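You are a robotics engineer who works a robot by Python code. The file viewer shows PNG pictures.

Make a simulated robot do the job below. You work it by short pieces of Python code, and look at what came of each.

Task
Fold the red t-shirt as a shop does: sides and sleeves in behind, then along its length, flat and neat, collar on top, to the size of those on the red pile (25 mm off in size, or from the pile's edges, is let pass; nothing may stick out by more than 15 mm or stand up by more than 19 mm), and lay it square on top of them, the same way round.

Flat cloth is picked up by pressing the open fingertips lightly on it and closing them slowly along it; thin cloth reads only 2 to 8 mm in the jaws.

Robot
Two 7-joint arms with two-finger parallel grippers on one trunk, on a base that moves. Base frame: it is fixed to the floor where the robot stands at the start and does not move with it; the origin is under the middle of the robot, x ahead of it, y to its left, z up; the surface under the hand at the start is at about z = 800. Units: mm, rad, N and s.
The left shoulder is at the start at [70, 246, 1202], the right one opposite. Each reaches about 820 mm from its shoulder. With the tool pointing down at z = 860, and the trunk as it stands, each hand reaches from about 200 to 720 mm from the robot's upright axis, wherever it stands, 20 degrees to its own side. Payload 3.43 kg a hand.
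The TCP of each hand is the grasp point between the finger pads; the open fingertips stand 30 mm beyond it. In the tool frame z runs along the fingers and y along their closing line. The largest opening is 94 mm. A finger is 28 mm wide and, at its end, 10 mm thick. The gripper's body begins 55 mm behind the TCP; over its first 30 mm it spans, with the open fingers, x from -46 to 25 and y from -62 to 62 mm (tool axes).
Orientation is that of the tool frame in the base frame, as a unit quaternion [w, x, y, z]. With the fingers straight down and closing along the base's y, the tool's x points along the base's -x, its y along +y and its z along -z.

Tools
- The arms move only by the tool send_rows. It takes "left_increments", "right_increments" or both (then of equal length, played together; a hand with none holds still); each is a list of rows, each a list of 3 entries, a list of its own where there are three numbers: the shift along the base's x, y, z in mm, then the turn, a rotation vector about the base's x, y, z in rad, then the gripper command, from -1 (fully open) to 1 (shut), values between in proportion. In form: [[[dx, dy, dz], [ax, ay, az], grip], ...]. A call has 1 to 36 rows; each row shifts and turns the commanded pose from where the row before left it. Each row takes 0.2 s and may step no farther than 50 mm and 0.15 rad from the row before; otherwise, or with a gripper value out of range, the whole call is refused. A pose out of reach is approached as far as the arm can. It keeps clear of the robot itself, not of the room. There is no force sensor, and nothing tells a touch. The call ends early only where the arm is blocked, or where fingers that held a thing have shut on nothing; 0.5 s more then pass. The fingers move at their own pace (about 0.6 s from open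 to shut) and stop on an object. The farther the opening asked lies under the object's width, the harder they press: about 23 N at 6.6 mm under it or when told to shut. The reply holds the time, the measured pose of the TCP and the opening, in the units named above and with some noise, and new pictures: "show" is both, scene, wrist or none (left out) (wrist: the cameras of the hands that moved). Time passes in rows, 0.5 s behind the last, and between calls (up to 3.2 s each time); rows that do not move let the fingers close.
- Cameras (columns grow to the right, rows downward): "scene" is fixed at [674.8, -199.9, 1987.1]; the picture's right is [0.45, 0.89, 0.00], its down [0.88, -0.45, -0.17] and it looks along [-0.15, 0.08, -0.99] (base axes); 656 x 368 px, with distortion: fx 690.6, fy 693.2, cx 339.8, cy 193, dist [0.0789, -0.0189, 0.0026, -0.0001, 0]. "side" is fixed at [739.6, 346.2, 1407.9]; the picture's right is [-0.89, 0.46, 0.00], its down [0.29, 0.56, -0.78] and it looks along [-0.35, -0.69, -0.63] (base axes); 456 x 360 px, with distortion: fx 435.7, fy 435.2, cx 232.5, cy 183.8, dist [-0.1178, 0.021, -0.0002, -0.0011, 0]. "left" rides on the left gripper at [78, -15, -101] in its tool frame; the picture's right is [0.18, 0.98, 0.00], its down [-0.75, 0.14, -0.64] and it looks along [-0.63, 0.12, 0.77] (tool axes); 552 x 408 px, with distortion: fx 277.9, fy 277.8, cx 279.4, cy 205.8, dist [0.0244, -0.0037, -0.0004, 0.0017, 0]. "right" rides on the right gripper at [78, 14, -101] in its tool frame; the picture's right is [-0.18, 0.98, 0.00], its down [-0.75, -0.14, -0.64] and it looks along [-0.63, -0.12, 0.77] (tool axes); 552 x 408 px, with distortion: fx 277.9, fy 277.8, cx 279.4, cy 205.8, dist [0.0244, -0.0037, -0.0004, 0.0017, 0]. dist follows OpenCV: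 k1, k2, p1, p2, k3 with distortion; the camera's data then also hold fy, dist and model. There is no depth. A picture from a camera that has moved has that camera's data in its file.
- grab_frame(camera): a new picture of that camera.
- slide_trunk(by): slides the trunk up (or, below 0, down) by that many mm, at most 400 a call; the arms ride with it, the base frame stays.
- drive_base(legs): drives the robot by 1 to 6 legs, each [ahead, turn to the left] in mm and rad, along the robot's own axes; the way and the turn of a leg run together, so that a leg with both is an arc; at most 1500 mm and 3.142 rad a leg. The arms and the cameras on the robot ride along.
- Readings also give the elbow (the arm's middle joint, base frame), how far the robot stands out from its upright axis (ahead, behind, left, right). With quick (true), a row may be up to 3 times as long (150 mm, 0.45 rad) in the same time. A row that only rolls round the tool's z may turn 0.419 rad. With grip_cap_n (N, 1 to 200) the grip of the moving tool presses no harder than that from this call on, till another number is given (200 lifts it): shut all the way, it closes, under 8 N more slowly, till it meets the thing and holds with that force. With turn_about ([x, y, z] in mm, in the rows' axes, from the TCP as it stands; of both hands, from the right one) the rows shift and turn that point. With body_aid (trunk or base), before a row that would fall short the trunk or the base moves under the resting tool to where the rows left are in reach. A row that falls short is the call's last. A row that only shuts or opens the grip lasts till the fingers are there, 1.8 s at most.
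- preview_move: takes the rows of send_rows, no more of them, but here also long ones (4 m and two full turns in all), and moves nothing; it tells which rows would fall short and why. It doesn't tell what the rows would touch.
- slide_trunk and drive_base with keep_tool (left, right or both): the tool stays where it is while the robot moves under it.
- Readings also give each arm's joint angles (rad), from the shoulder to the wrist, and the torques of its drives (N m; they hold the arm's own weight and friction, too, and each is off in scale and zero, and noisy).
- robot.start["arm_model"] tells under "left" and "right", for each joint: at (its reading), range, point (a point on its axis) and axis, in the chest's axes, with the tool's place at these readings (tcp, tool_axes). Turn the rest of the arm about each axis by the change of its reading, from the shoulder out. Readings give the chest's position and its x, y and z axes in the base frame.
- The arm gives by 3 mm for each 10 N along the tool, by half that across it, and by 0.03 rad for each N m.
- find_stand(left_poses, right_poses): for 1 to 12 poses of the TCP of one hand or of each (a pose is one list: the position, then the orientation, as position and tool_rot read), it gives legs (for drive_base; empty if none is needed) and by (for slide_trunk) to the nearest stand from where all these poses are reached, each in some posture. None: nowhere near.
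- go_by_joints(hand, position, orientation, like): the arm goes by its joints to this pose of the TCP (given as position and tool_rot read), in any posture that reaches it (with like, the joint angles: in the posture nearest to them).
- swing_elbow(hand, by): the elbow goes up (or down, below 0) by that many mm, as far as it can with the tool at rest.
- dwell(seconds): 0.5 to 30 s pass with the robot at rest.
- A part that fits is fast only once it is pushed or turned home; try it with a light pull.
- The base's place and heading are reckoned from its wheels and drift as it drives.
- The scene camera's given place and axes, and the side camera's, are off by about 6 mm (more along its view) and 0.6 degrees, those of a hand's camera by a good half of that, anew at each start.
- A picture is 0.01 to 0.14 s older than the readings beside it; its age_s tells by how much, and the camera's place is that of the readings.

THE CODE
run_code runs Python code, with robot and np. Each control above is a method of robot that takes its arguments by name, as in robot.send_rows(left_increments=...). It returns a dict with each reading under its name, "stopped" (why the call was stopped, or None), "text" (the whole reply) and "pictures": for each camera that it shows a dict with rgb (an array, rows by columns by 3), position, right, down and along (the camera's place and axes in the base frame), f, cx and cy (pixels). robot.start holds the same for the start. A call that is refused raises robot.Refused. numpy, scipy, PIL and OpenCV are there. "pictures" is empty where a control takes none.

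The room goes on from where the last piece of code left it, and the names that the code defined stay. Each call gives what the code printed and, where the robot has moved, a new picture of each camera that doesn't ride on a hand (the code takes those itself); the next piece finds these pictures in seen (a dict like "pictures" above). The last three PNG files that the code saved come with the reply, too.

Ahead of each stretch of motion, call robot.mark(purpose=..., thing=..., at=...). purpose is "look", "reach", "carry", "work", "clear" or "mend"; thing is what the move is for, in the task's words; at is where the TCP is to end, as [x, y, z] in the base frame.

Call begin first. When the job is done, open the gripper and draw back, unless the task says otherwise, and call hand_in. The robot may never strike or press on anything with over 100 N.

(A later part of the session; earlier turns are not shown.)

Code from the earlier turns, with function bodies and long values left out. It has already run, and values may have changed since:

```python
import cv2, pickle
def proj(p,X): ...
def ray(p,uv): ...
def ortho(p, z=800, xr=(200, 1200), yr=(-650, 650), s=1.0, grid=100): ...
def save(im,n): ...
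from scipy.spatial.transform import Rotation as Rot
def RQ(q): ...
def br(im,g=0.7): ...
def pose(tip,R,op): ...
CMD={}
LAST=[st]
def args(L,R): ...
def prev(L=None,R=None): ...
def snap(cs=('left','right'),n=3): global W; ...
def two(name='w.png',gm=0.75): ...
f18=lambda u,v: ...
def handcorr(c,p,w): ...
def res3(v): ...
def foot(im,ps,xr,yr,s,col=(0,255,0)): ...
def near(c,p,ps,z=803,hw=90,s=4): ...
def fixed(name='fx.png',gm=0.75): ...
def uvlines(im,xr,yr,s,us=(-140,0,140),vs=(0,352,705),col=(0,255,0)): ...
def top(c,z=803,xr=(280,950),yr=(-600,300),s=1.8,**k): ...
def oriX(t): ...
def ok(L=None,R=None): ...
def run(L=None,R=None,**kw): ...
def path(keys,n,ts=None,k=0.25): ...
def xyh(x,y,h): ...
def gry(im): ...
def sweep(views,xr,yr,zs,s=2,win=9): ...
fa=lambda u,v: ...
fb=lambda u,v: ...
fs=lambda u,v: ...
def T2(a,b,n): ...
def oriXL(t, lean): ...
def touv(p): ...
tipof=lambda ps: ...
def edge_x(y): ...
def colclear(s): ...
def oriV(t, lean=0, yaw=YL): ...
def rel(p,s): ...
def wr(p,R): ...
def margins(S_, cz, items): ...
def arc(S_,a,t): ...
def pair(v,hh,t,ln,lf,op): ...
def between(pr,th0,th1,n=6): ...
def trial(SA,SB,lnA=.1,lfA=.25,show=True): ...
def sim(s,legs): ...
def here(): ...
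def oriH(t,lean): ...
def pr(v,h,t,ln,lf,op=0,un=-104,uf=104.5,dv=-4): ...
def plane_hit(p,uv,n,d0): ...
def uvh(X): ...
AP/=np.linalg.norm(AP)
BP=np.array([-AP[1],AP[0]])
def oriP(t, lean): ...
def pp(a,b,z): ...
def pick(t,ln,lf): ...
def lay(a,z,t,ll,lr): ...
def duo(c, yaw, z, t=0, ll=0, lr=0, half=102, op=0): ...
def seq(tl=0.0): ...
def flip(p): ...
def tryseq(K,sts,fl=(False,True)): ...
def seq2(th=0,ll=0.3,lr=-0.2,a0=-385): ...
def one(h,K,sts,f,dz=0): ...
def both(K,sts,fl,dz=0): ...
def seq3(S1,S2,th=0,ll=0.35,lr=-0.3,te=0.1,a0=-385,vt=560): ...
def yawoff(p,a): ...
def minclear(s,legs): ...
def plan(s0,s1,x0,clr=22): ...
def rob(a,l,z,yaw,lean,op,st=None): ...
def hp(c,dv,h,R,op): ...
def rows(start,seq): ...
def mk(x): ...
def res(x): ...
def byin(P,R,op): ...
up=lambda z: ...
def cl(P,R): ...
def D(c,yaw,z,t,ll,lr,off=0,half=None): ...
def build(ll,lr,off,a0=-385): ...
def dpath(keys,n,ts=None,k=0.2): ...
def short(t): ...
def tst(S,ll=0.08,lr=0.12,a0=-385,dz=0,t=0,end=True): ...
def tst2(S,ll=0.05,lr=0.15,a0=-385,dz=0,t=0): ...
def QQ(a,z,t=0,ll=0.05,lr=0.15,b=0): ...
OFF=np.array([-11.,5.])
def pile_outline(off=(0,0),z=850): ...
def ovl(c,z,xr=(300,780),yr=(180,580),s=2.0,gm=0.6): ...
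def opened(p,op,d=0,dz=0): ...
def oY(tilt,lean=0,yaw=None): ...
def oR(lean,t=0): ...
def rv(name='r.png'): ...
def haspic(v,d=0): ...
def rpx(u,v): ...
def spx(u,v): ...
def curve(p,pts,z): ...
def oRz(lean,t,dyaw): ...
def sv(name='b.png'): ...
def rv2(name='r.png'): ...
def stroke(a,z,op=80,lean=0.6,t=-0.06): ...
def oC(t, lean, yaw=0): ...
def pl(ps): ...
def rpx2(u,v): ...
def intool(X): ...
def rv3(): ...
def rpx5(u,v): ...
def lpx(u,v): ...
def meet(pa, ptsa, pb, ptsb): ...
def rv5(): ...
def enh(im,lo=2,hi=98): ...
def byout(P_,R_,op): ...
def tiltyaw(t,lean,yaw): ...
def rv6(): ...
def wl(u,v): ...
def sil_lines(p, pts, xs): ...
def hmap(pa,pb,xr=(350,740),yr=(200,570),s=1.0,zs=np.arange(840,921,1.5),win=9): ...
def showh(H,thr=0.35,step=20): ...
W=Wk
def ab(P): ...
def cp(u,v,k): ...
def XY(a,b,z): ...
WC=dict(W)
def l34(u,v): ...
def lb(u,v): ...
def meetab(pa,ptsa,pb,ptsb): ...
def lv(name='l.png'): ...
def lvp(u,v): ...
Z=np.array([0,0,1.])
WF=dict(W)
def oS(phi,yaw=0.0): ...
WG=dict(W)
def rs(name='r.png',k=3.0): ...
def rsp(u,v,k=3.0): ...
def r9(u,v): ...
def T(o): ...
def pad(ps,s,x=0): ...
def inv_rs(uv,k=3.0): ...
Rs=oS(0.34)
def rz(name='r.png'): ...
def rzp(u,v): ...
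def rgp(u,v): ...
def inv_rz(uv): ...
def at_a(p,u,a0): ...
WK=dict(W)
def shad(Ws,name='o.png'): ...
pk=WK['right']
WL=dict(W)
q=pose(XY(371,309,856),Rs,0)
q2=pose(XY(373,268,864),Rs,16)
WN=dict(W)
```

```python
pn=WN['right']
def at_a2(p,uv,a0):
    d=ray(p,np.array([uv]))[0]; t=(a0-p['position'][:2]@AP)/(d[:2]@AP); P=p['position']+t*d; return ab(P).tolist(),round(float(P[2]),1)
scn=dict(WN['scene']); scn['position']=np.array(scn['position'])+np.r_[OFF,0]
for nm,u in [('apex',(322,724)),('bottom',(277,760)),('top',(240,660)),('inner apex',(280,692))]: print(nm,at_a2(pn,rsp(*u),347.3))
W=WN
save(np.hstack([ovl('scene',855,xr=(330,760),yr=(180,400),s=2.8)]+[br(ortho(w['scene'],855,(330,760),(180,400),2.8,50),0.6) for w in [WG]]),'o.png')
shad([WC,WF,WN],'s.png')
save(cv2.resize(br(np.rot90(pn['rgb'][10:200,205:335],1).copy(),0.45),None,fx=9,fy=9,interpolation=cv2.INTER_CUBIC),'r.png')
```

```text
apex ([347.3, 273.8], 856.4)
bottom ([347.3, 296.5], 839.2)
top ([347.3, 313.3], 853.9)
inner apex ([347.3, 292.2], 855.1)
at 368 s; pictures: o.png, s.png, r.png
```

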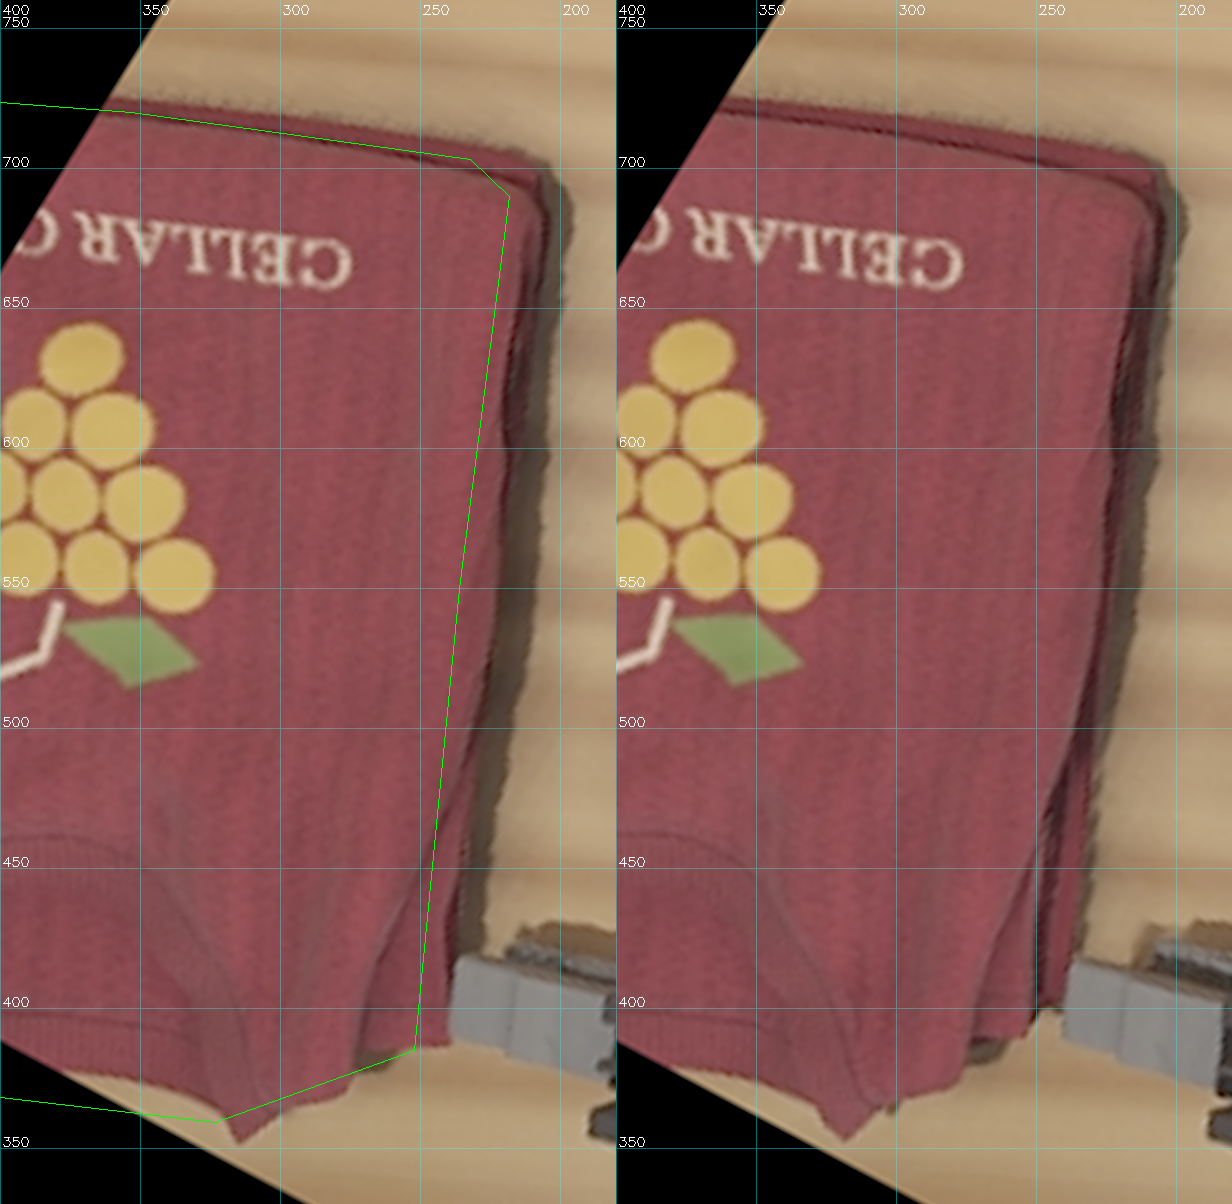

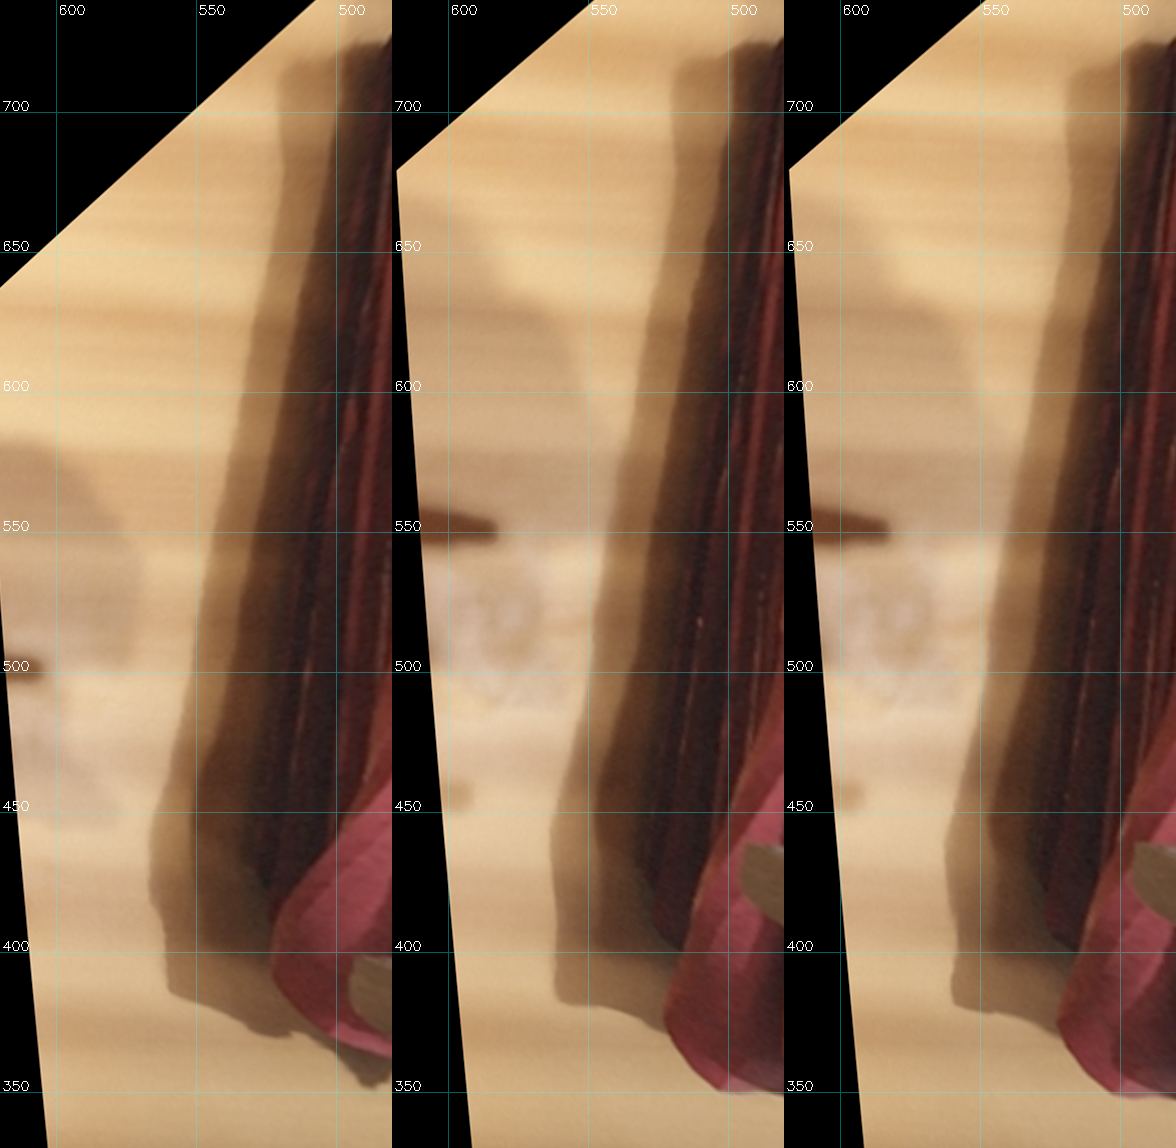

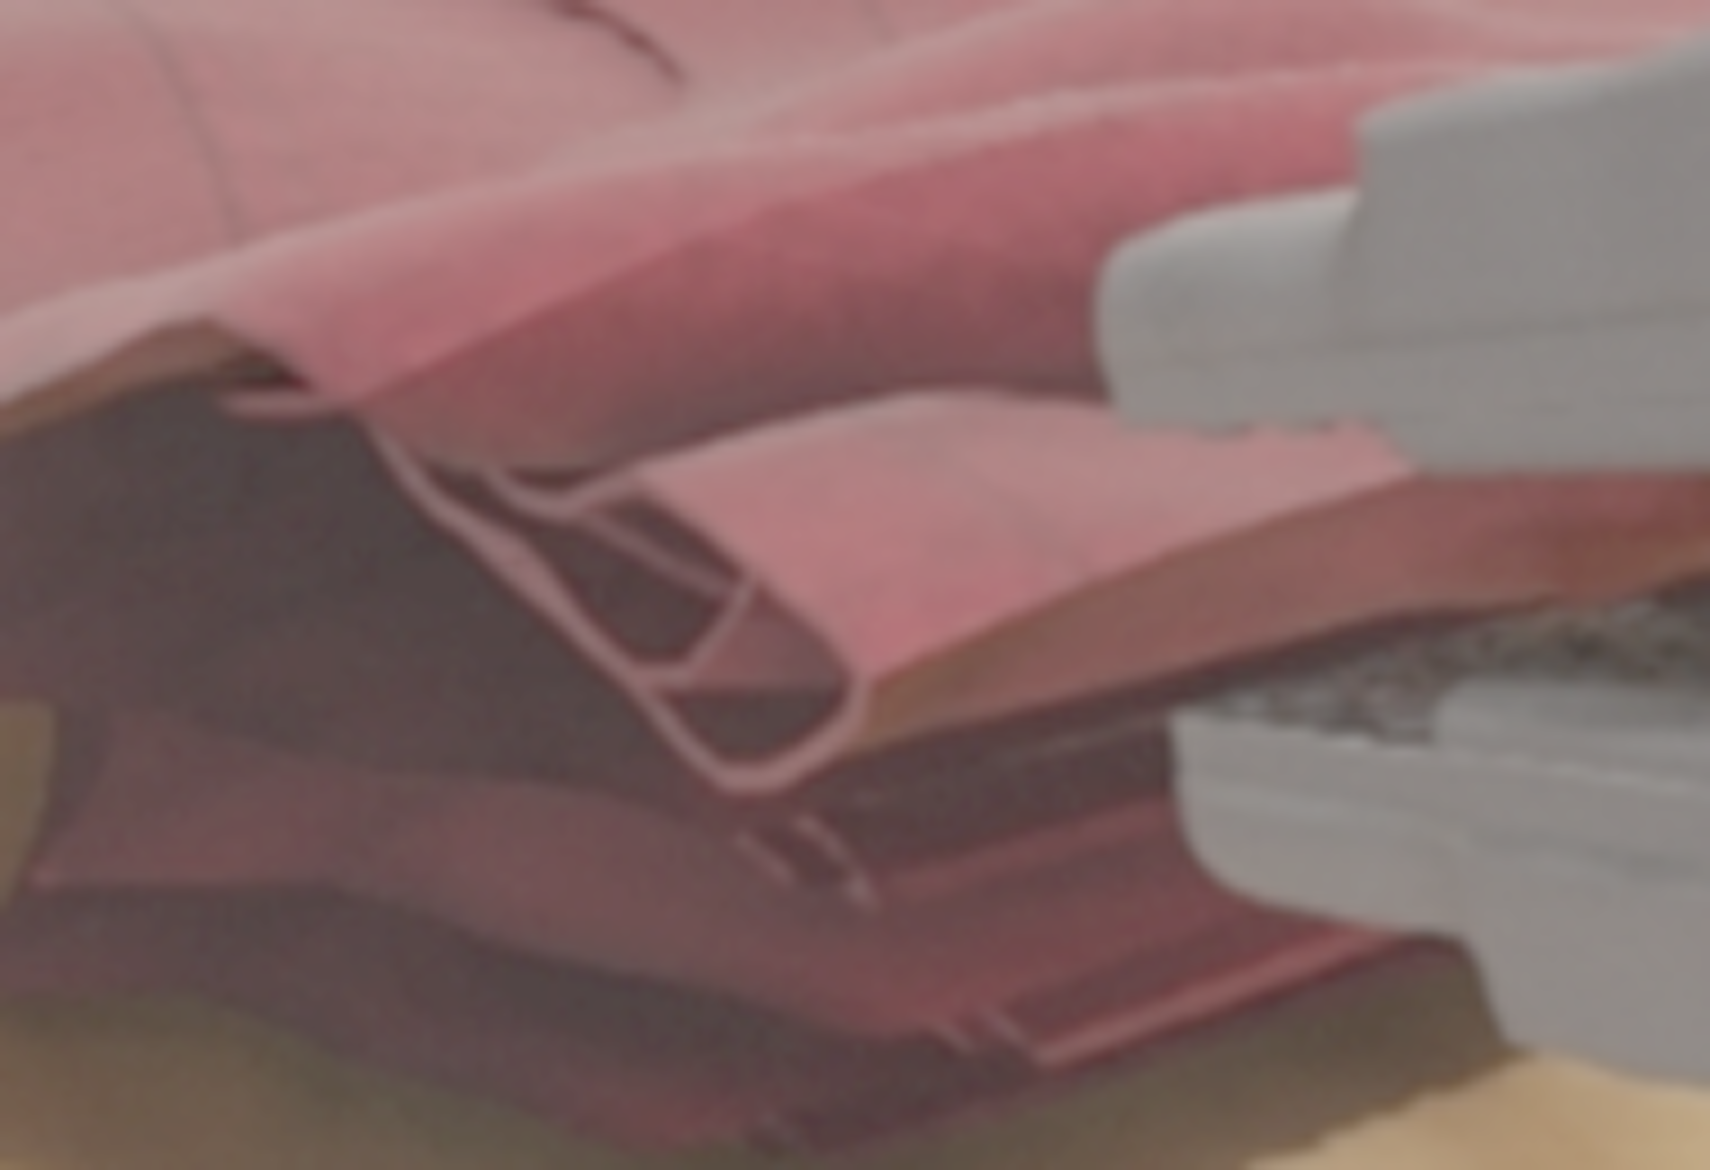

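```python
for i,r_ in enumerate(LAST):
    if 215<r_['clock']<316:
        s='%d %.0f'%(i,r_['clock'])
        for h in('left','right'):
            R_=RQ(r_[h+'_tool_rot']); P=np.array(r_[h+'_position'])+R_.apply([0,0,30]); z_=R_.apply([0,0,1]); y_=R_.apply([0,1,0])
            s+=' | %s a%.0f b%.0f z%.0f dir(%.2f %.2f) cl(%.2f %.2f %.2f) op%.1f'%(h[0],*ab(P),P[2],z_[:2]@AP,z_[:2]@BP,y_[:2]@AP,y_[:2]@BP,y_[2],r_[h+'_opening'])
        print(s)
```

```text
55 217 | l a416 b560 z1089 dir(0.00 0.00) cl(1.00 -0.00 0.00) op48.5 | r a479 b124 z984 dir(0.09 -0.04) cl(0.38 0.92 0.00) op51.2
56 221 | l a394 b346 z986 dir(-0.00 -0.10) cl(0.00 0.99 -0.10) op39.6 | r a434 b200 z926 dir(-0.00 0.57) cl(-1.00 0.00 0.00) op60.1
57 223 | l a390 b318 z873 dir(-0.00 0.08) cl(0.00 1.00 0.08) op39.6 | r a434 b200 z926 dir(-0.00 0.57) cl(-1.00 0.00 0.00) op60.1
58 225 | l a390 b319 z868 dir(-0.00 0.04) cl(0.00 1.00 0.04) op36.6 | r a434 b200 z926 dir(-0.00 0.57) cl(-1.00 0.00 0.00) op60.1
59 227 | l a390 b338 z869 dir(0.00 0.00) cl(0.00 1.00 0.00) op0.0 | r a434 b200 z926 dir(-0.00 0.57) cl(-1.00 0.00 0.00) op60.1
60 228 | l a390 b326 z863 dir(0.00 0.00) cl(0.00 1.00 0.00) op38.0 | r a434 b200 z926 dir(-0.00 0.57) cl(-1.00 0.00 0.00) op60.1
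61 229 | l a390 b326 z860 dir(0.00 0.00) cl(0.00 1.00 0.00) op38.0 | r a434 b200 z926 dir(-0.00 0.57) cl(-1.00 0.00 0.00) op60.1
62 230 | l a390 b326 z856 dir(0.00 0.00) cl(0.00 1.00 0.00) op38.0 | r a434 b200 z926 dir(-0.00 0.57) cl(-1.00 0.00 0.00) op60.1
63 230 | l a390 b326 z852 dir(0.00 0.00) cl(0.00 1.00 0.00) op38.0 | r a434 b200 z926 dir(-0.00 0.57) cl(-1.00 0.00 0.00) op60.1
64 231 | l a390 b326 z848 dir(0.00 0.00) cl(0.00 1.00 0.00) op38.0 | r a434 b200 z926 dir(-0.00 0.57) cl(-1.00 0.00 0.00) op60.1
65 233 | l a390 b345 z849 dir(0.00 -0.00) cl(0.00 1.00 -0.00) op4.0 | r a434 b200 z926 dir(-0.00 0.57) cl(-1.00 0.00 0.00) op60.1
66 236 | l a394 b392 z941 dir(0.00 -0.61) cl(0.00 0.79 -0.61) op4.0 | r a434 b200 z926 dir(-0.00 0.57) cl(-1.00 0.00 0.00) op60.1
67 239 | l a399 b408 z947 dir(0.00 -0.48) cl(0.00 0.88 -0.48) op4.0 | r a430 b322 z848 dir(-0.02 0.57) cl(-0.99 -0.12 -0.06) op79.2
68 240 | l a399 b408 z947 dir(0.00 -0.48) cl(0.00 0.88 -0.48) op4.0 | r a430 b340 z844 dir(0.02 0.57) cl(-1.00 -0.05 -0.06) op78.9
69 243 | l a399 b408 z947 dir(0.00 -0.48) cl(0.00 0.88 -0.48) op4.0 | r a431 b312 z880 dir(-0.02 0.57) cl(-0.99 -0.12 -0.06) op55.1
70 245 | l a398 b408 z946 dir(0.00 -0.48) cl(0.00 0.88 -0.48) op4.0 | r a430 b312 z935 dir(-0.02 0.57) cl(-0.99 -0.12 -0.06) op55.1
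71 249 | l a399 b408 z947 dir(0.00 -0.48) cl(0.00 0.88 -0.48) op4.0 | r a320 b299 z865 dir(0.82 0.22) cl(-0.57 0.32 -0.76) op32.3
72 251 | l a399 b408 z947 dir(0.00 -0.48) cl(0.00 0.88 -0.48) op4.0 | r a356 b302 z870 dir(0.82 0.22) cl(-0.57 0.32 -0.76) op32.3
73 252 | l a399 b408 z947 dir(0.00 -0.48) cl(0.00 0.88 -0.48) op4.0 | r a348 b307 z859 dir(0.82 0.22) cl(-0.57 0.32 -0.76) op3.6
74 254 | l a399 b408 z947 dir(0.00 -0.48) cl(0.00 0.88 -0.48) op4.0 | r a337 b345 z872 dir(0.82 0.16) cl(-0.57 0.23 -0.79) op3.6
75 257 | l a399 b408 z947 dir(0.00 -0.48) cl(0.00 0.88 -0.48) op4.0 | r a338 b378 z862 dir(0.83 0.02) cl(-0.55 0.17 -0.82) op3.6
76 258 | l a399 b408 z947 dir(0.00 -0.48) cl(0.00 0.88 -0.48) op4.0 | r a354 b380 z866 dir(0.83 0.00) cl(-0.55 0.17 -0.82) op3.6
77 260 | l a425 b429 z976 dir(-0.00 -0.47) cl(-0.00 0.88 -0.47) op4.0 | r a350 b380 z865 dir(0.83 0.00) cl(-0.55 0.18 -0.81) op3.6
78 265 | l a425 b429 z976 dir(-0.00 -0.47) cl(-0.00 0.88 -0.47) op4.0 | r a476 b291 z925 dir(0.17 0.42) cl(-0.98 0.12 -0.14) op88.4
79 270 | l a452 b462 z975 dir(-0.00 -0.56) cl(-0.00 0.83 -0.56) op4.0 | r a503 b326 z866 dir(0.00 0.10) cl(0.00 0.99 0.10) op39.9
80 272 | l a451 b462 z975 dir(-0.00 -0.56) cl(-0.00 0.83 -0.56) op4.0 | r a503 b325 z844 dir(0.00 0.10) cl(-0.00 0.99 0.10) op37.0
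81 273 | l a451 b462 z975 dir(-0.00 -0.56) cl(-0.00 0.83 -0.56) op4.0 | r a503 b344 z847 dir(0.00 0.10) cl(-0.00 0.99 0.10) op3.6
82 279 | l a452 b462 z975 dir(-0.00 -0.56) cl(-0.00 0.83 -0.56) op4.0 | r a502 b345 z874 dir(0.00 0.10) cl(-0.00 0.99 0.10) op3.6
83 283 | l a451 b462 z975 dir(-0.00 -0.56) cl(-0.00 0.83 -0.56) op4.0 | r a501 b368 z852 dir(-0.00 0.19) cl(-0.00 0.98 0.19) op44.6
84 284 | l a451 b462 z975 dir(-0.00 -0.56) cl(-0.00 0.83 -0.56) op4.0 | r a501 b379 z855 dir(-0.00 0.19) cl(-0.00 0.98 0.19) op28.7
85 288 | l a451 b462 z975 dir(-0.00 -0.56) cl(-0.00 0.83 -0.56) op4.0 | r a390 b323 z891 dir(0.00 0.11) cl(0.00 0.99 0.11) op38.6
86 291 | l a451 b462 z975 dir(-0.00 -0.56) cl(-0.00 0.83 -0.56) op4.0 | r a389 b348 z840 dir(0.00 0.06) cl(0.00 1.00 0.06) op4.0
87 293 | l a452 b462 z975 dir(-0.00 -0.56) cl(-0.00 0.83 -0.56) op4.0 | r a388 b360 z869 dir(0.00 0.06) cl(0.00 1.00 0.06) op4.0
88 296 | l a451 b462 z975 dir(-0.00 -0.56) cl(-0.00 0.83 -0.56) op4.0 | r a387 b378 z841 dir(0.00 -0.02) cl(0.00 1.00 -0.02) op40.3
89 301 | l a451 b462 z975 dir(-0.00 -0.56) cl(-0.00 0.83 -0.56) op4.0 | r a479 b216 z935 dir(0.00 0.44) cl(-0.97 0.23 0.11) op68.3
90 304 | l a390 b349 z880 dir(0.00 -0.00) cl(0.00 1.00 -0.00) op3.6 | r a479 b216 z934 dir(0.00 0.44) cl(-0.97 0.23 0.11) op68.3
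91 307 | l a391 b324 z858 dir(-0.00 0.04) cl(0.00 1.00 0.04) op42.2 | r a479 b216 z934 dir(0.00 0.44) cl(-0.97 0.23 0.11) op68.3
92 312 | l a461 b555 z1076 dir(0.01 -0.00) cl(1.00 0.00 0.01) op79.2 | r a479 b216 z935 dir(0.00 0.44) cl(-0.97 0.23 0.11) op68.3
93 314 | l a492 b528 z1050 dir(0.00 -0.08) cl(1.00 0.00 0.00) op90.1 | r a479 b216 z935 dir(0.00 0.44) cl(-0.97 0.23 0.11) op68.3
at 368 s; pictures: none, as the robot has not moved
```

```python
H2=np.pi/2
RL=oS(H2+0.3); RR=oS(H2-0.04)
ql=pose(XY(392,690,905),RL,38); qr=byout(XY(385,534,897),RR,36)
robot.mark(purpose='mend',thing='red t-shirt',at=list(np.round(qr[0])))
L=path([CMD['left'],pose(XY(410,680,912),Rot.from_rotvec(0.6*(RL*CMD['left'][1].inv()).as_rotvec())*CMD['left'][1],55),ql,ql],17,ts=[0,0.48,0.88,1],k=0.12)
Rr=path([CMD['right'],pose(XY(376,268,900),oS(0.62),20),pose(XY(380,360,940),oS(1.05),30),pose(XY(385,500,935),oS(1.42),36),qr],17,ts=[0,0.2,0.48,0.78,1],k=0.15)
def boxpts(ps):
    p,R,o=ps; P=[[x,y,z] for x in(-46,-10,25) for y in(-62,-30,0,30,62) for z in(-55,-85,-115)]+[[x,s*(o/2+t),z] for x in(-14,14) for s in(-1,1) for t,z in((10,30),(16,0),(22,-30))]+[[78+x,y,-101+z] for x in(-20,20) for y in(-35,35) for z in(-20,20)]+[[45*np.cos(t),45*np.sin(t),z] for t in np.arange(0,6.28,0.785) for z in(-140,-180,-220)]
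    return p+R.apply(P)
from scipy.spatial.distance import cdist
def gap(L,R): return [int(cdist(boxpts(a),boxpts(b)).min()) for a,b in zip(L,R)]
print(gap(L,Rr)); prev(L,Rr)
```

```text
[333, 335, 339, 340, 334, 314, 286, 259, 229, 189, 150, 118, 95, 73, 56, 50, 48]
{'left_increments': (np.float64(12.5), np.float64(0.14)), 'right_increments': (np.float64(38.7), np.float64(0.11))} every row is in reach
at 368 s; pictures: scene, side
```

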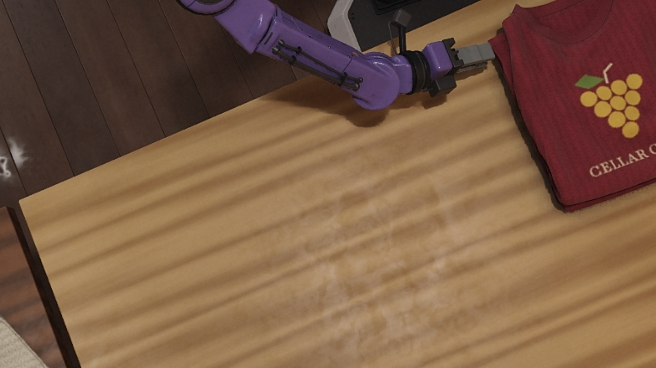

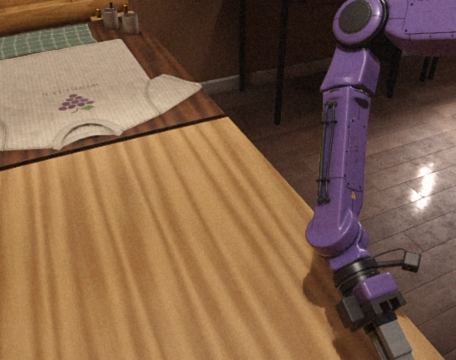

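```python
r=run(L,Rr); print(r['stands out'])
snap(('left','right'),5); WO=dict(W)
def both(name='w.png'): save(cv2.resize(br(np.hstack([W['left']['rgb'][0:290][::-1,::-1],W['right']['rgb'][0:290][::-1,::-1]]),0.55),None,fx=1.8,fy=1.8,interpolation=cv2.INTER_CUBIC),name)
def one(c,name=None): save(cv2.resize(br(W[c]['rgb'][0:280][::-1,::-1],0.5),None,fx=3.3,fy=3.3,interpolation=cv2.INTER_CUBIC),name or c[0]+'.png')
one('left'); one('right')
```

```text
t 374.2 stopped None base [88.9, 360.3, -0.106] chest [86.9, 362.8, 1253.6]
left [469.0, 650.2, 933.8] err [0.6 0.1 0.1] roterr [ 0.006 -0.002 -0.002] open 38.3 q [1.557, 1.635, 1.136, 2.196, -1.225, -1.244, 0.833] tau [5.78, 0.55, 7.17, 1.79, 0.34, 0.18, 0.0] elb [223.0, 887.0, 1241.0]
right [444.6, 505.4, 927.7] err [-0.1  1.6  0. ] roterr [ 0.004 -0.004  0.001] open 34.0 q [1.454, -0.243, 1.272, 1.4, -1.22, -1.475, 2.101] tau [12.01, -1.82, 7.49, 0.2, 0.01, 0.12, 0.1] elb [410.0, 176.0, 1213.0]
[410.0, 270.0, 600.0, 310.0]
at 374 s; pictures: scene, side, l.png, r.png
```

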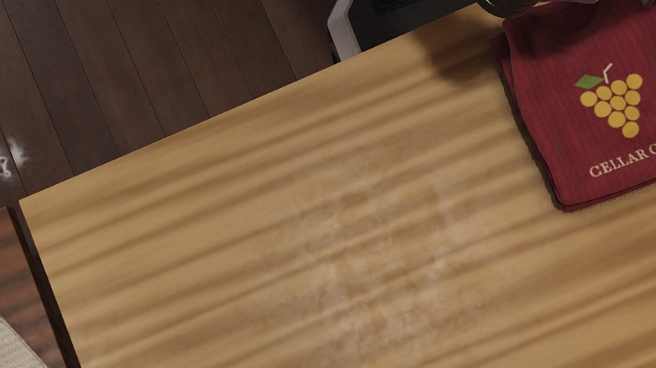

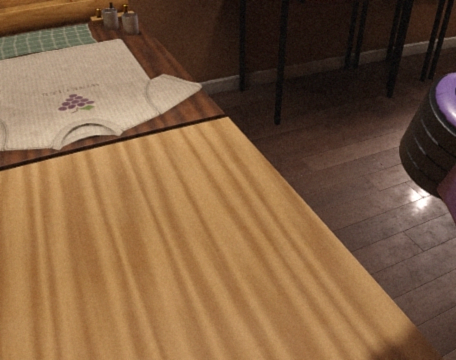

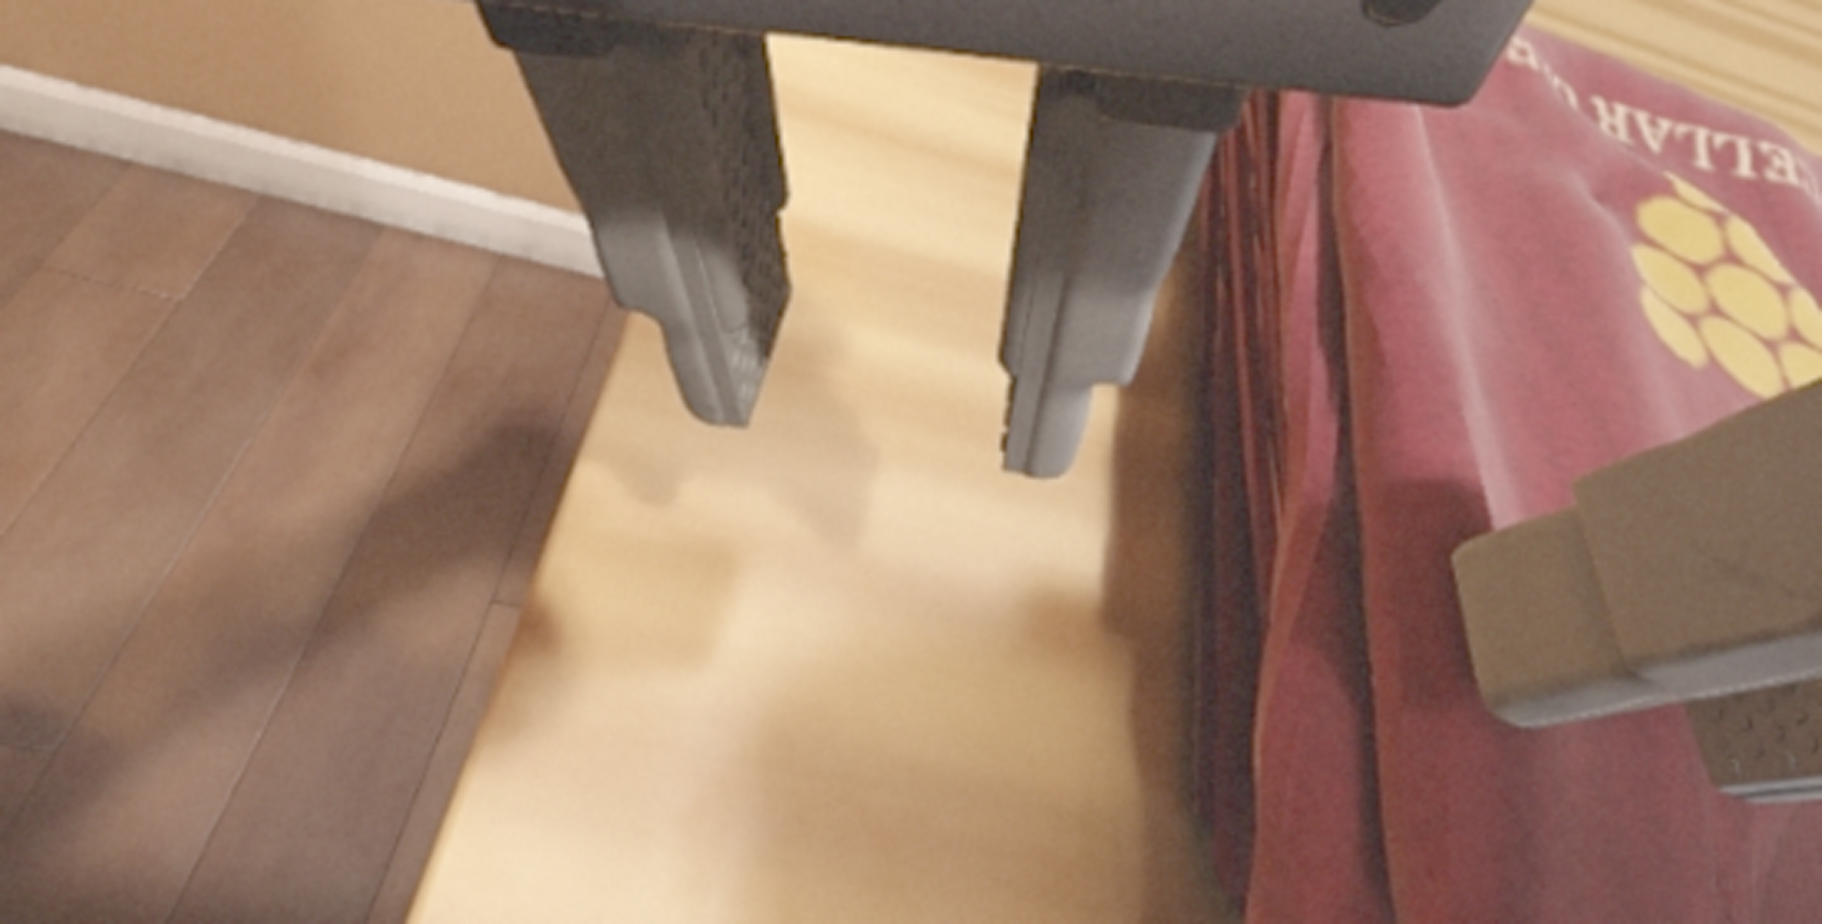

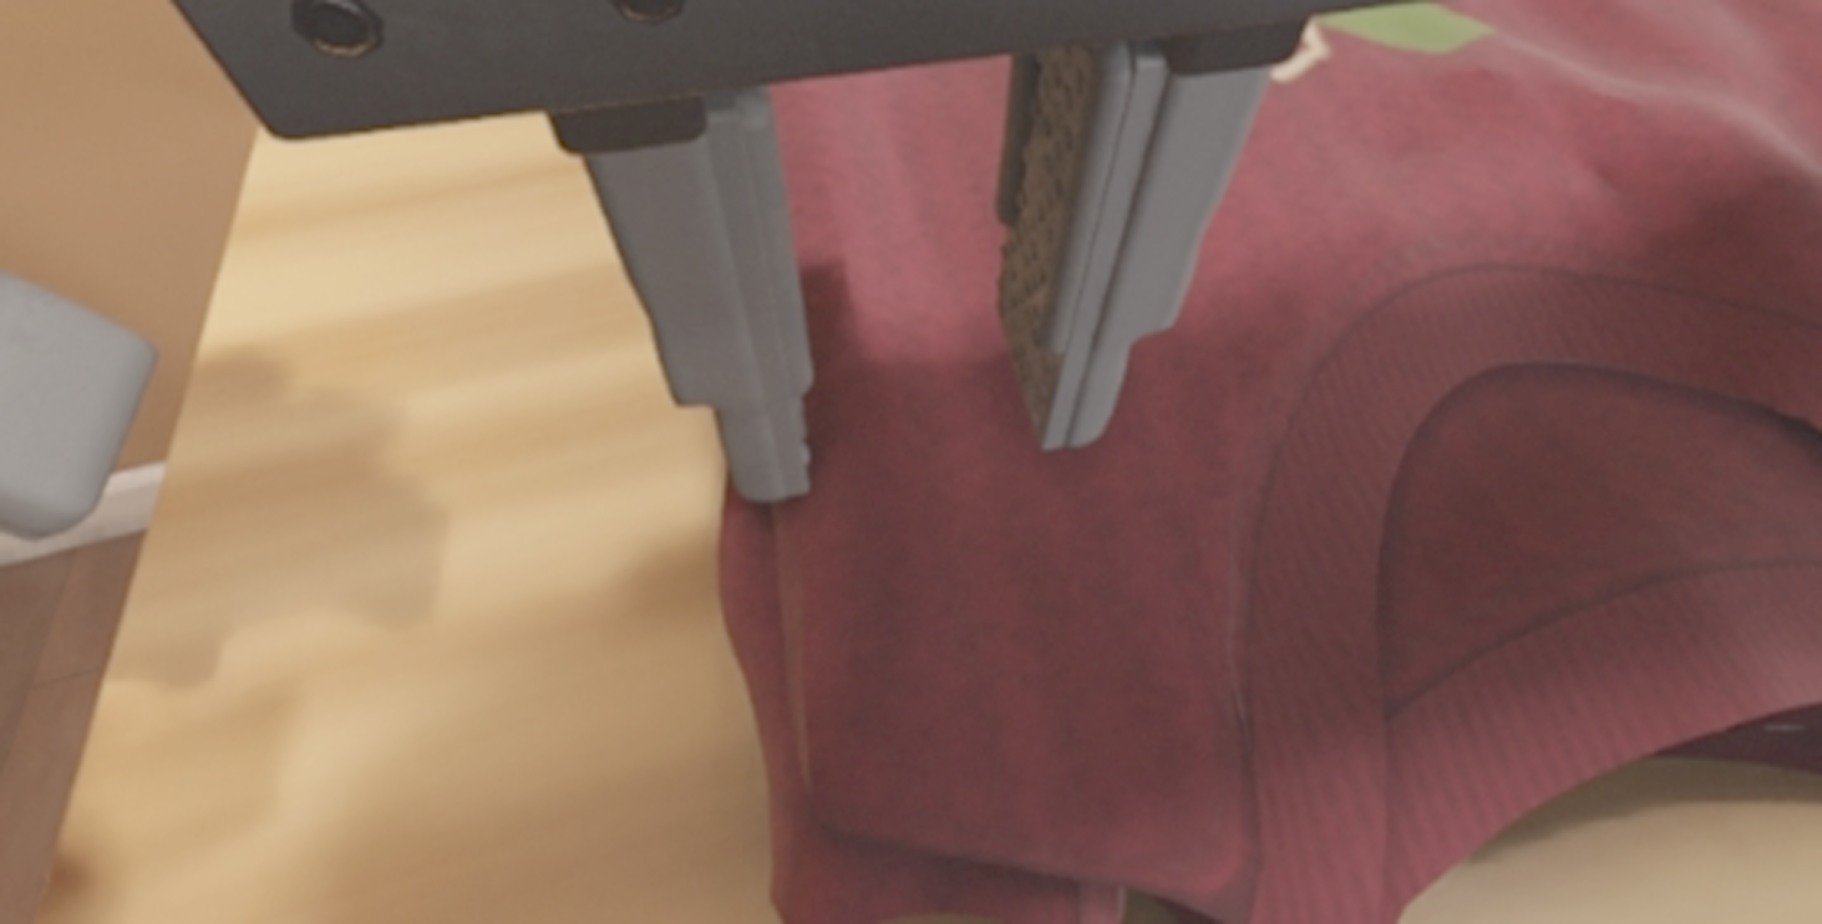

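```python
p=WO['right']; print(ab(p['position']),p['position'][2])
for nm,u,z in [('upper edge',(772,510),868),('upper edge',(790,700),868),('upper corner',(820,825),868),('upper end',(1120,878),865),('hem',(722,570),852),('hem',(770,770),845),('hem',(775,900),845),('hem end',(930,918),845),('flap?',(1120,905),848),('collar seam',(1245,750),870)]:
    print(nm,ab(plane_hit(p,rpx2(*u),Z,z)))
def ortho_ab(p,z,ar=(290,560),br_=(440,640),s=4):
    A,B=np.meshgrid(np.arange(ar[1],ar[0],-1/s),np.arange(br_[1],br_[0],-1/s),indexing='ij')
    P=A[...,None]*np.r_[AP,0]+B[...,None]*np.r_[BP,0]+np.r_[0,0,z]
    uv=proj(p,P).astype(np.float32); im=br(cv2.remap(p['rgb'],uv[...,0],uv[...,1],cv2.INTER_CUBIC),0.5).copy(); ov=im.copy()
    for a in range(int(np.ceil(ar[0]/20))*20,ar[1],20): y=int((ar[1]-a)*s); cv2.line(ov,(0,y),(im.shape[1],y),(0,255,255),1); cv2.putText(im,str(a),(2,y-2),0,0.45,(0,0,0),1)
    for b in range(int(np.ceil(br_[0]/20))*20,br_[1],20): x=int((br_[1]-b)*s); cv2.line(ov,(x,0),(x,im.shape[0]),(0,255,255),1); cv2.putText(im,str(b),(x+2,14),0,0.45,(0,0,0),1)
    return cv2.addWeighted(im,0.8,ov,0.2,0)
save(np.hstack([ortho_ab(p,855),ortho_ab(WO['left'],855)]),'o.png')
```

```text
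[309.4 561.4] 1027.4631449588976
upper edge [383.6 578.8]
upper edge [351.3 578.9]
upper corner [333.7 576.3]
upper end [319.6 534.8]
hem [381.  591.2]
hem [346.9 586. ]
hem [328.5 586.9]
hem end [321.5 562.7]
flap? [317.3 533.2]
collar seam [330.7 512.1]
at 374 s; pictures: o.png
```

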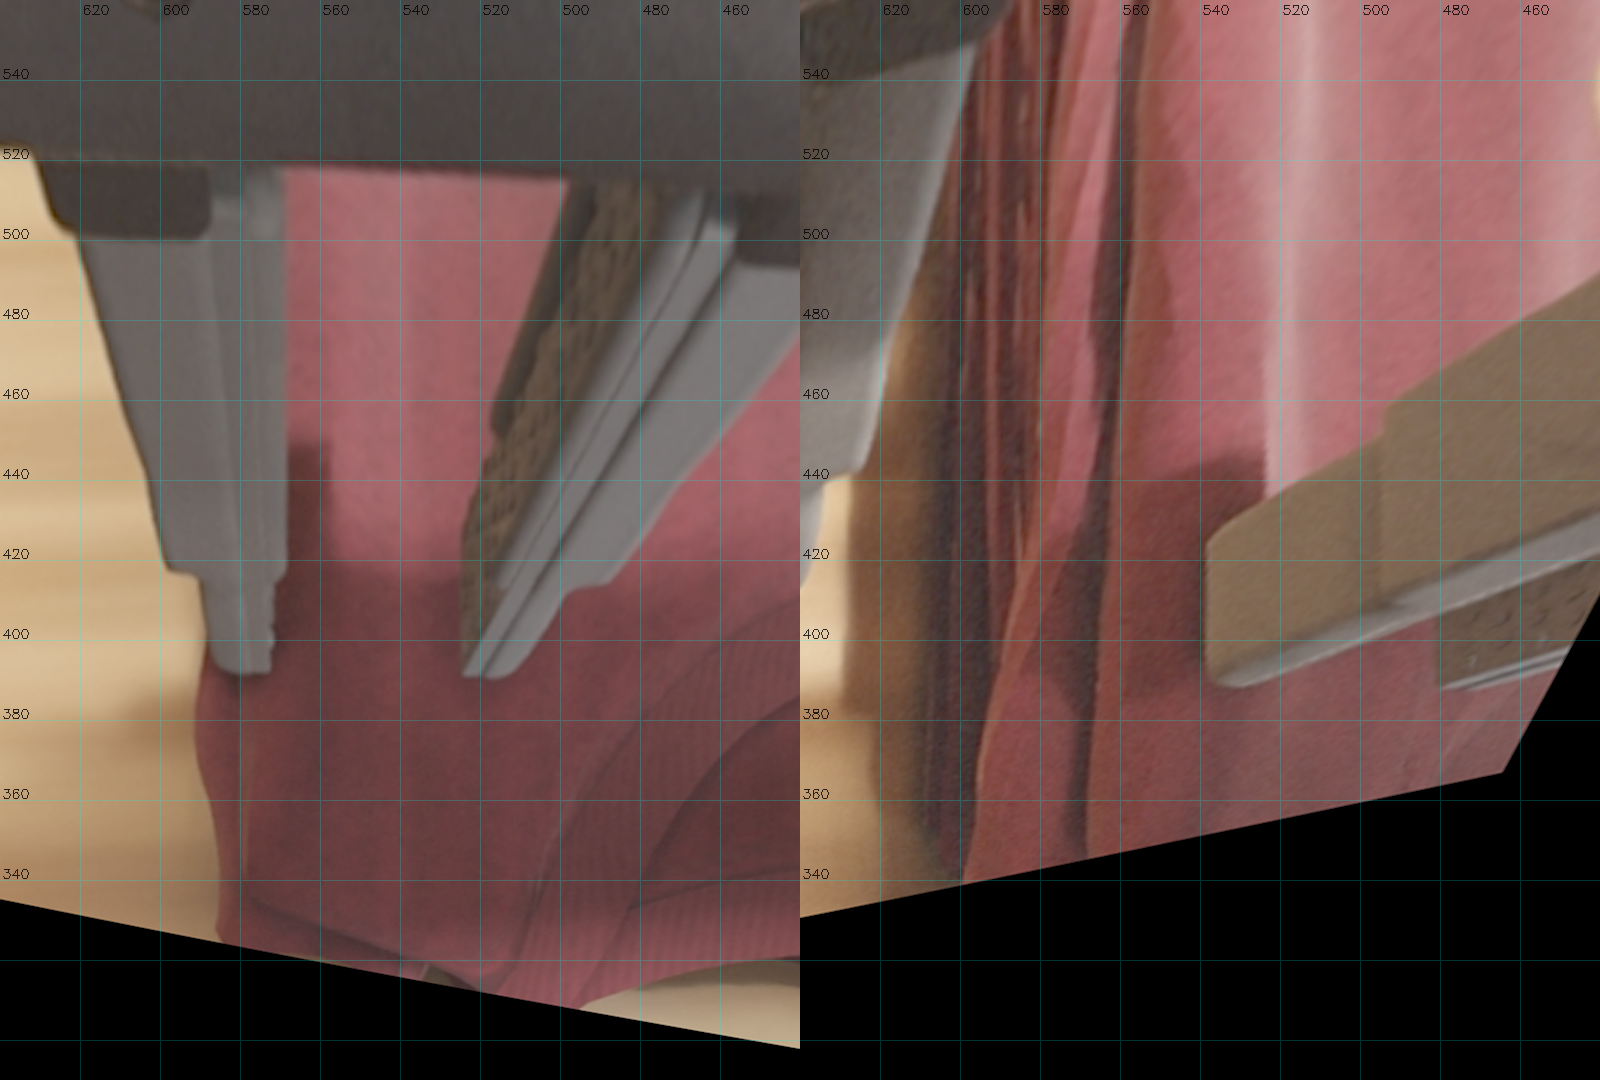

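```python
def oN(phi,psi=0.0):
    f=AP*np.cos(psi)-BP*np.sin(psi); s=AP*np.sin(psi)+BP*np.cos(psi)
    z=np.r_[f*np.cos(phi),-np.sin(phi)]; x=np.r_[s,0]; y=np.cross(z,x)
    return Rot.from_matrix(np.c_[x,y,z])
RN=oN(0.5,0.1); print(np.round(RN.as_matrix(),2),(RN*CMD['left'][1].inv()).magnitude())
def mid(Ra_,Rb_,f): return Rot.from_rotvec(f*(Rb_*Ra_.inv()).as_rotvec())*Ra_
ql=pose(XY(278,556,860),RN,26)
L=path([CMD['left'],pose(XY(320,680,905),mid(CMD['left'][1],RN,0.45),34),pose(XY(275,625,882),mid(CMD['left'][1],RN,0.82),28),ql],17,ts=[0,0.42,0.75,1],k=0.15)
print(gap(L,[CMD['right']]*len(L))); prev(L,None)
print([int(boxpts(q_)[:,2].min()) for q_ in L])
```

```text
[[ 0.21  0.47  0.86]
 [ 0.98 -0.1  -0.19]
 [-0.    0.88 -0.48]] 2.049353552581064
[45, 39, 27, 22, 21, 29, 21, 40, 50, 49, 38, 37, 48, 63, 72, 74, 75]
{'left_increments': (np.float64(20.2), np.float64(0.17))} left hand would fall short: row 5, 6, 7, 8, 9, 10, 11, 12, 13, 14, 15, 16, 17 (row 5: joint 4 at its end (1 is at the shoulder); short by 8.0 mm and 0.07 rad; another posture of the arm reaches the last pose; with body_aid the robot looks for a place from which the rows are in reach)
[896, 897, 898, 900, 900, 897, 894, 890, 884, 876, 869, 862, 856, 850, 844, 841, 839]
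at 374 s; pictures: scene, side
```

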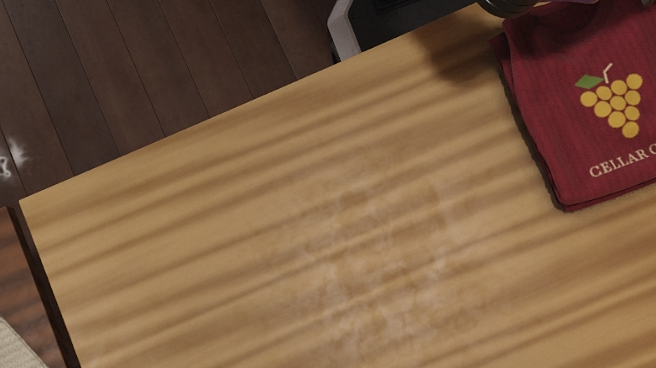

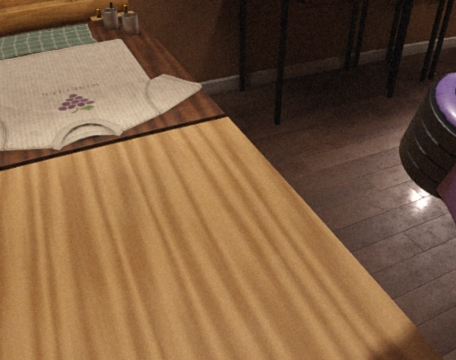

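```python
am=robot.start['arm_model']['left']
print(am if len(str(am))<2500 else {k:(v if k!='joints' else None) for k,v in am.items()})
rr=LAST[-1]; print({k:v for k,v in rr.items() if 'chest' in k})
```

```text
{'at': [2.62759, 0.1405, 0.67474, 1.94133, -0.23143, -1.08804, 1.19276], 'range': [[-1.15192, 2.96706], [-0.40143, 2.56563], [-2.56563, 2.56563], [0.03491, 2.51327], [-2.86234, 2.86234], [-2.86234, 2.86234], [-3.00197, 3.00197]], 'point': [[69.9, 177.1, 0.1], [69.9, 246.3, 0.1], [112.1, 258.5, 75.0], [232.2, 268.5, 240.6], [306.7, 198.6, 197.0], [419.9, 56.0, 60.8], [419.9, 56.0, 5.8]], 'axis': [[0.0, -1.0, 0.0001], [-0.8708, 0.0, 0.4916], [-0.4868, -0.14, -0.8622], [0.4903, 0.7731, -0.4023], [-0.4977, 0.6273, 0.599], [-0.8042, -0.3193, 0.5012], [0.0014, -0.0002, 1.0]], 'slides': [False, False, False, False, False, False, False], 'tcp': [419.7, 56.0, -129.2], 'tool_axes': [[-1.0, 0.0005, 0.0014], [0.0005, 1.0, 0.0002], [-0.0014, 0.0002, -1.0]]}
{'chest position': [86.9, 362.8, 1253.6], 'chest axes': [[0.994, -0.1098, 0.0], [0.1098, 0.994, -0.0007], [0.0001, 0.0007, 1.0]]}
at 374 s; pictures: none, as the robot has not moved
```

```python
pts=np.array(am['point']); axs=np.array(am['axis'])
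Wr=pts[5]; Sh=pts[1]
def dist_q4(q4):
    w=pts[3]+Rot.from_rotvec(axs[3]*(q4-am['at'][3])).apply(Wr-pts[3]); return np.linalg.norm(w-Sh)
print([(q,round(dist_q4(q))) for q in(2.0,2.2,2.35,2.45,2.51)])
SW=np.array(rr['chest position'])+np.array(rr['chest axes']).T@Sh; print(SW)
def wd(ps): return int(np.linalg.norm(ps[0]+ps[1].apply([0,0,-190])-SW))
print([wd(q_) for q_ in L])
for phi in(0.25,0.35,0.5):
    print(phi,[(psi,wd(pose(XY(285,548,855),oN(phi,psi),26)),wd(pose(XY(330,505,855),oN(phi,psi),26))) for psi in(0,0.3,0.6,0.9)])
```

```text
[(2.0, 389), (2.2, 338), (2.35, 298), (2.45, 271), (2.51, 254)]
[ 183.42435  599.94725 1253.52759]
[334, 317, 291, 264, 239, 218, 200, 188, 186, 194, 210, 228, 246, 263, 279, 289, 292]
0.25 [(0, 353, 361), (0.3, 345, 347), (0.6, 347, 346), (0.9, 359, 358)]
0.35 [(0, 332, 342), (0.3, 324, 327), (0.6, 326, 326), (0.9, 338, 338)]
0.5 [(0, 301, 314), (0.3, 293, 299), (0.6, 296, 298), (0.9, 308, 310)]
at 374 s; pictures: none, as the robot has not moved
```

```python
def oN2(phi,psi): return oN(phi,psi)*Rot.from_rotvec([0,0,np.pi])
print((oN2(H2-0.3,H2)*CMD['left'][1].inv()).magnitude())
RN=oN2(0.35,0.45)
ql=pose(XY(280,556,860),RN,26)
L=path([CMD['left'],pose(XY(365,672,888),oN2(0.72,1.5),34),pose(XY(305,635,868),oN2(0.42,1.08),29),ql],17,ts=[0,0.33,0.63,1],k=0.15)
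print(gap(L,[CMD['right']]*len(L))); print([wd(q_) for q_ in L]); prev(L,None)
print([int(boxpts(q_)[:,2].min()) for q_ in L])
print([tuple(ab(tipof(q_)).round().tolist()) for q_ in L])
```

```text
2.3868567391051464e-16
[50, 57, 66, 74, 74, 73, 71, 69, 70, 72, 72, 72, 73, 75, 78, 80, 81]
[342, 352, 365, 376, 385, 392, 394, 389, 382, 372, 358, 345, 334, 325, 321, 320, 320]
{'left_increments': (np.float64(22.7), np.float64(0.137))} every row is in reach
[895, 891, 885, 878, 873, 867, 862, 856, 850, 846, 843, 840, 837, 834, 832, 831, 830]
[(392.0, 690.0), (390.0, 689.0), (386.0, 686.0), (380.0, 682.0), (373.0, 677.0), (365.0, 672.0), (354.0, 666.0), (338.0, 658.0), (322.0, 649.0), (308.0, 639.0), (300.0, 628.0), (293.0, 616.0), (287.0, 602.0), (283.0, 586.0), (280.0, 570.0), (280.0, 560.0), (280.0, 556.0)]
at 374 s; pictures: scene, side
```

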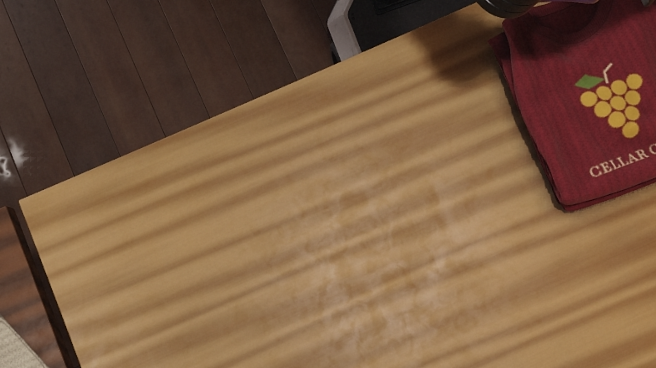

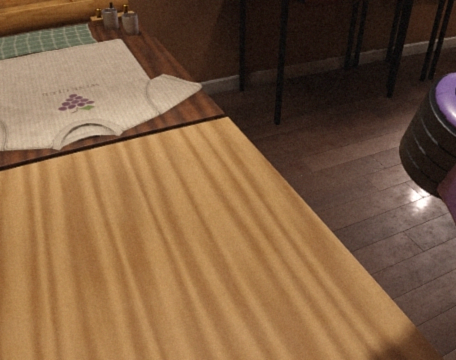

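```python
robot.mark(purpose='mend',thing='red t-shirt',at=list(np.round(ql[0])))
r=run(L); print(r['stands out'])
snap(('left','right'),8); WP=dict(W)
def lz(name='l.png',k=4.2,g=0.45): save(cv2.resize(br(np.rot90(W['left']['rgb'][0:300,130:440],-1).copy(),g),None,fx=k,fy=k,interpolation=cv2.INTER_CUBIC),name)
lz(); one('right')
```

```text
t 378.1 stopped None base [88.9, 360.3, -0.106] chest [86.8, 362.1, 1253.5]
left [318.3, 535.2, 871.2] err [ 1.1 -0.7  0.9] roterr [ 0.002  0.007 -0.002] open 25.4 q [1.813, 2.562, -0.089, 2.276, 0.436, -0.365, -1.717] tau [-5.12, -0.09, 0.21, 6.47, 0.06, -0.8, 0.03] elb [-27.0, 780.0, 1166.0]
right [444.4, 505.0, 927.7] err [-0.3  1.2  0. ] roterr [ 0.006 -0.004  0.001] open 34.0 q [1.456, -0.243, 1.272, 1.401, -1.222, -1.475, 2.101] tau [12.42, -1.4, 7.87, 0.67, 0.08, 0.0, 0.02] elb [410.0, 176.0, 1213.0]
[410.0, 270.0, 480.0, 310.0]
at 378 s; pictures: scene, side, l.png, r.png
```

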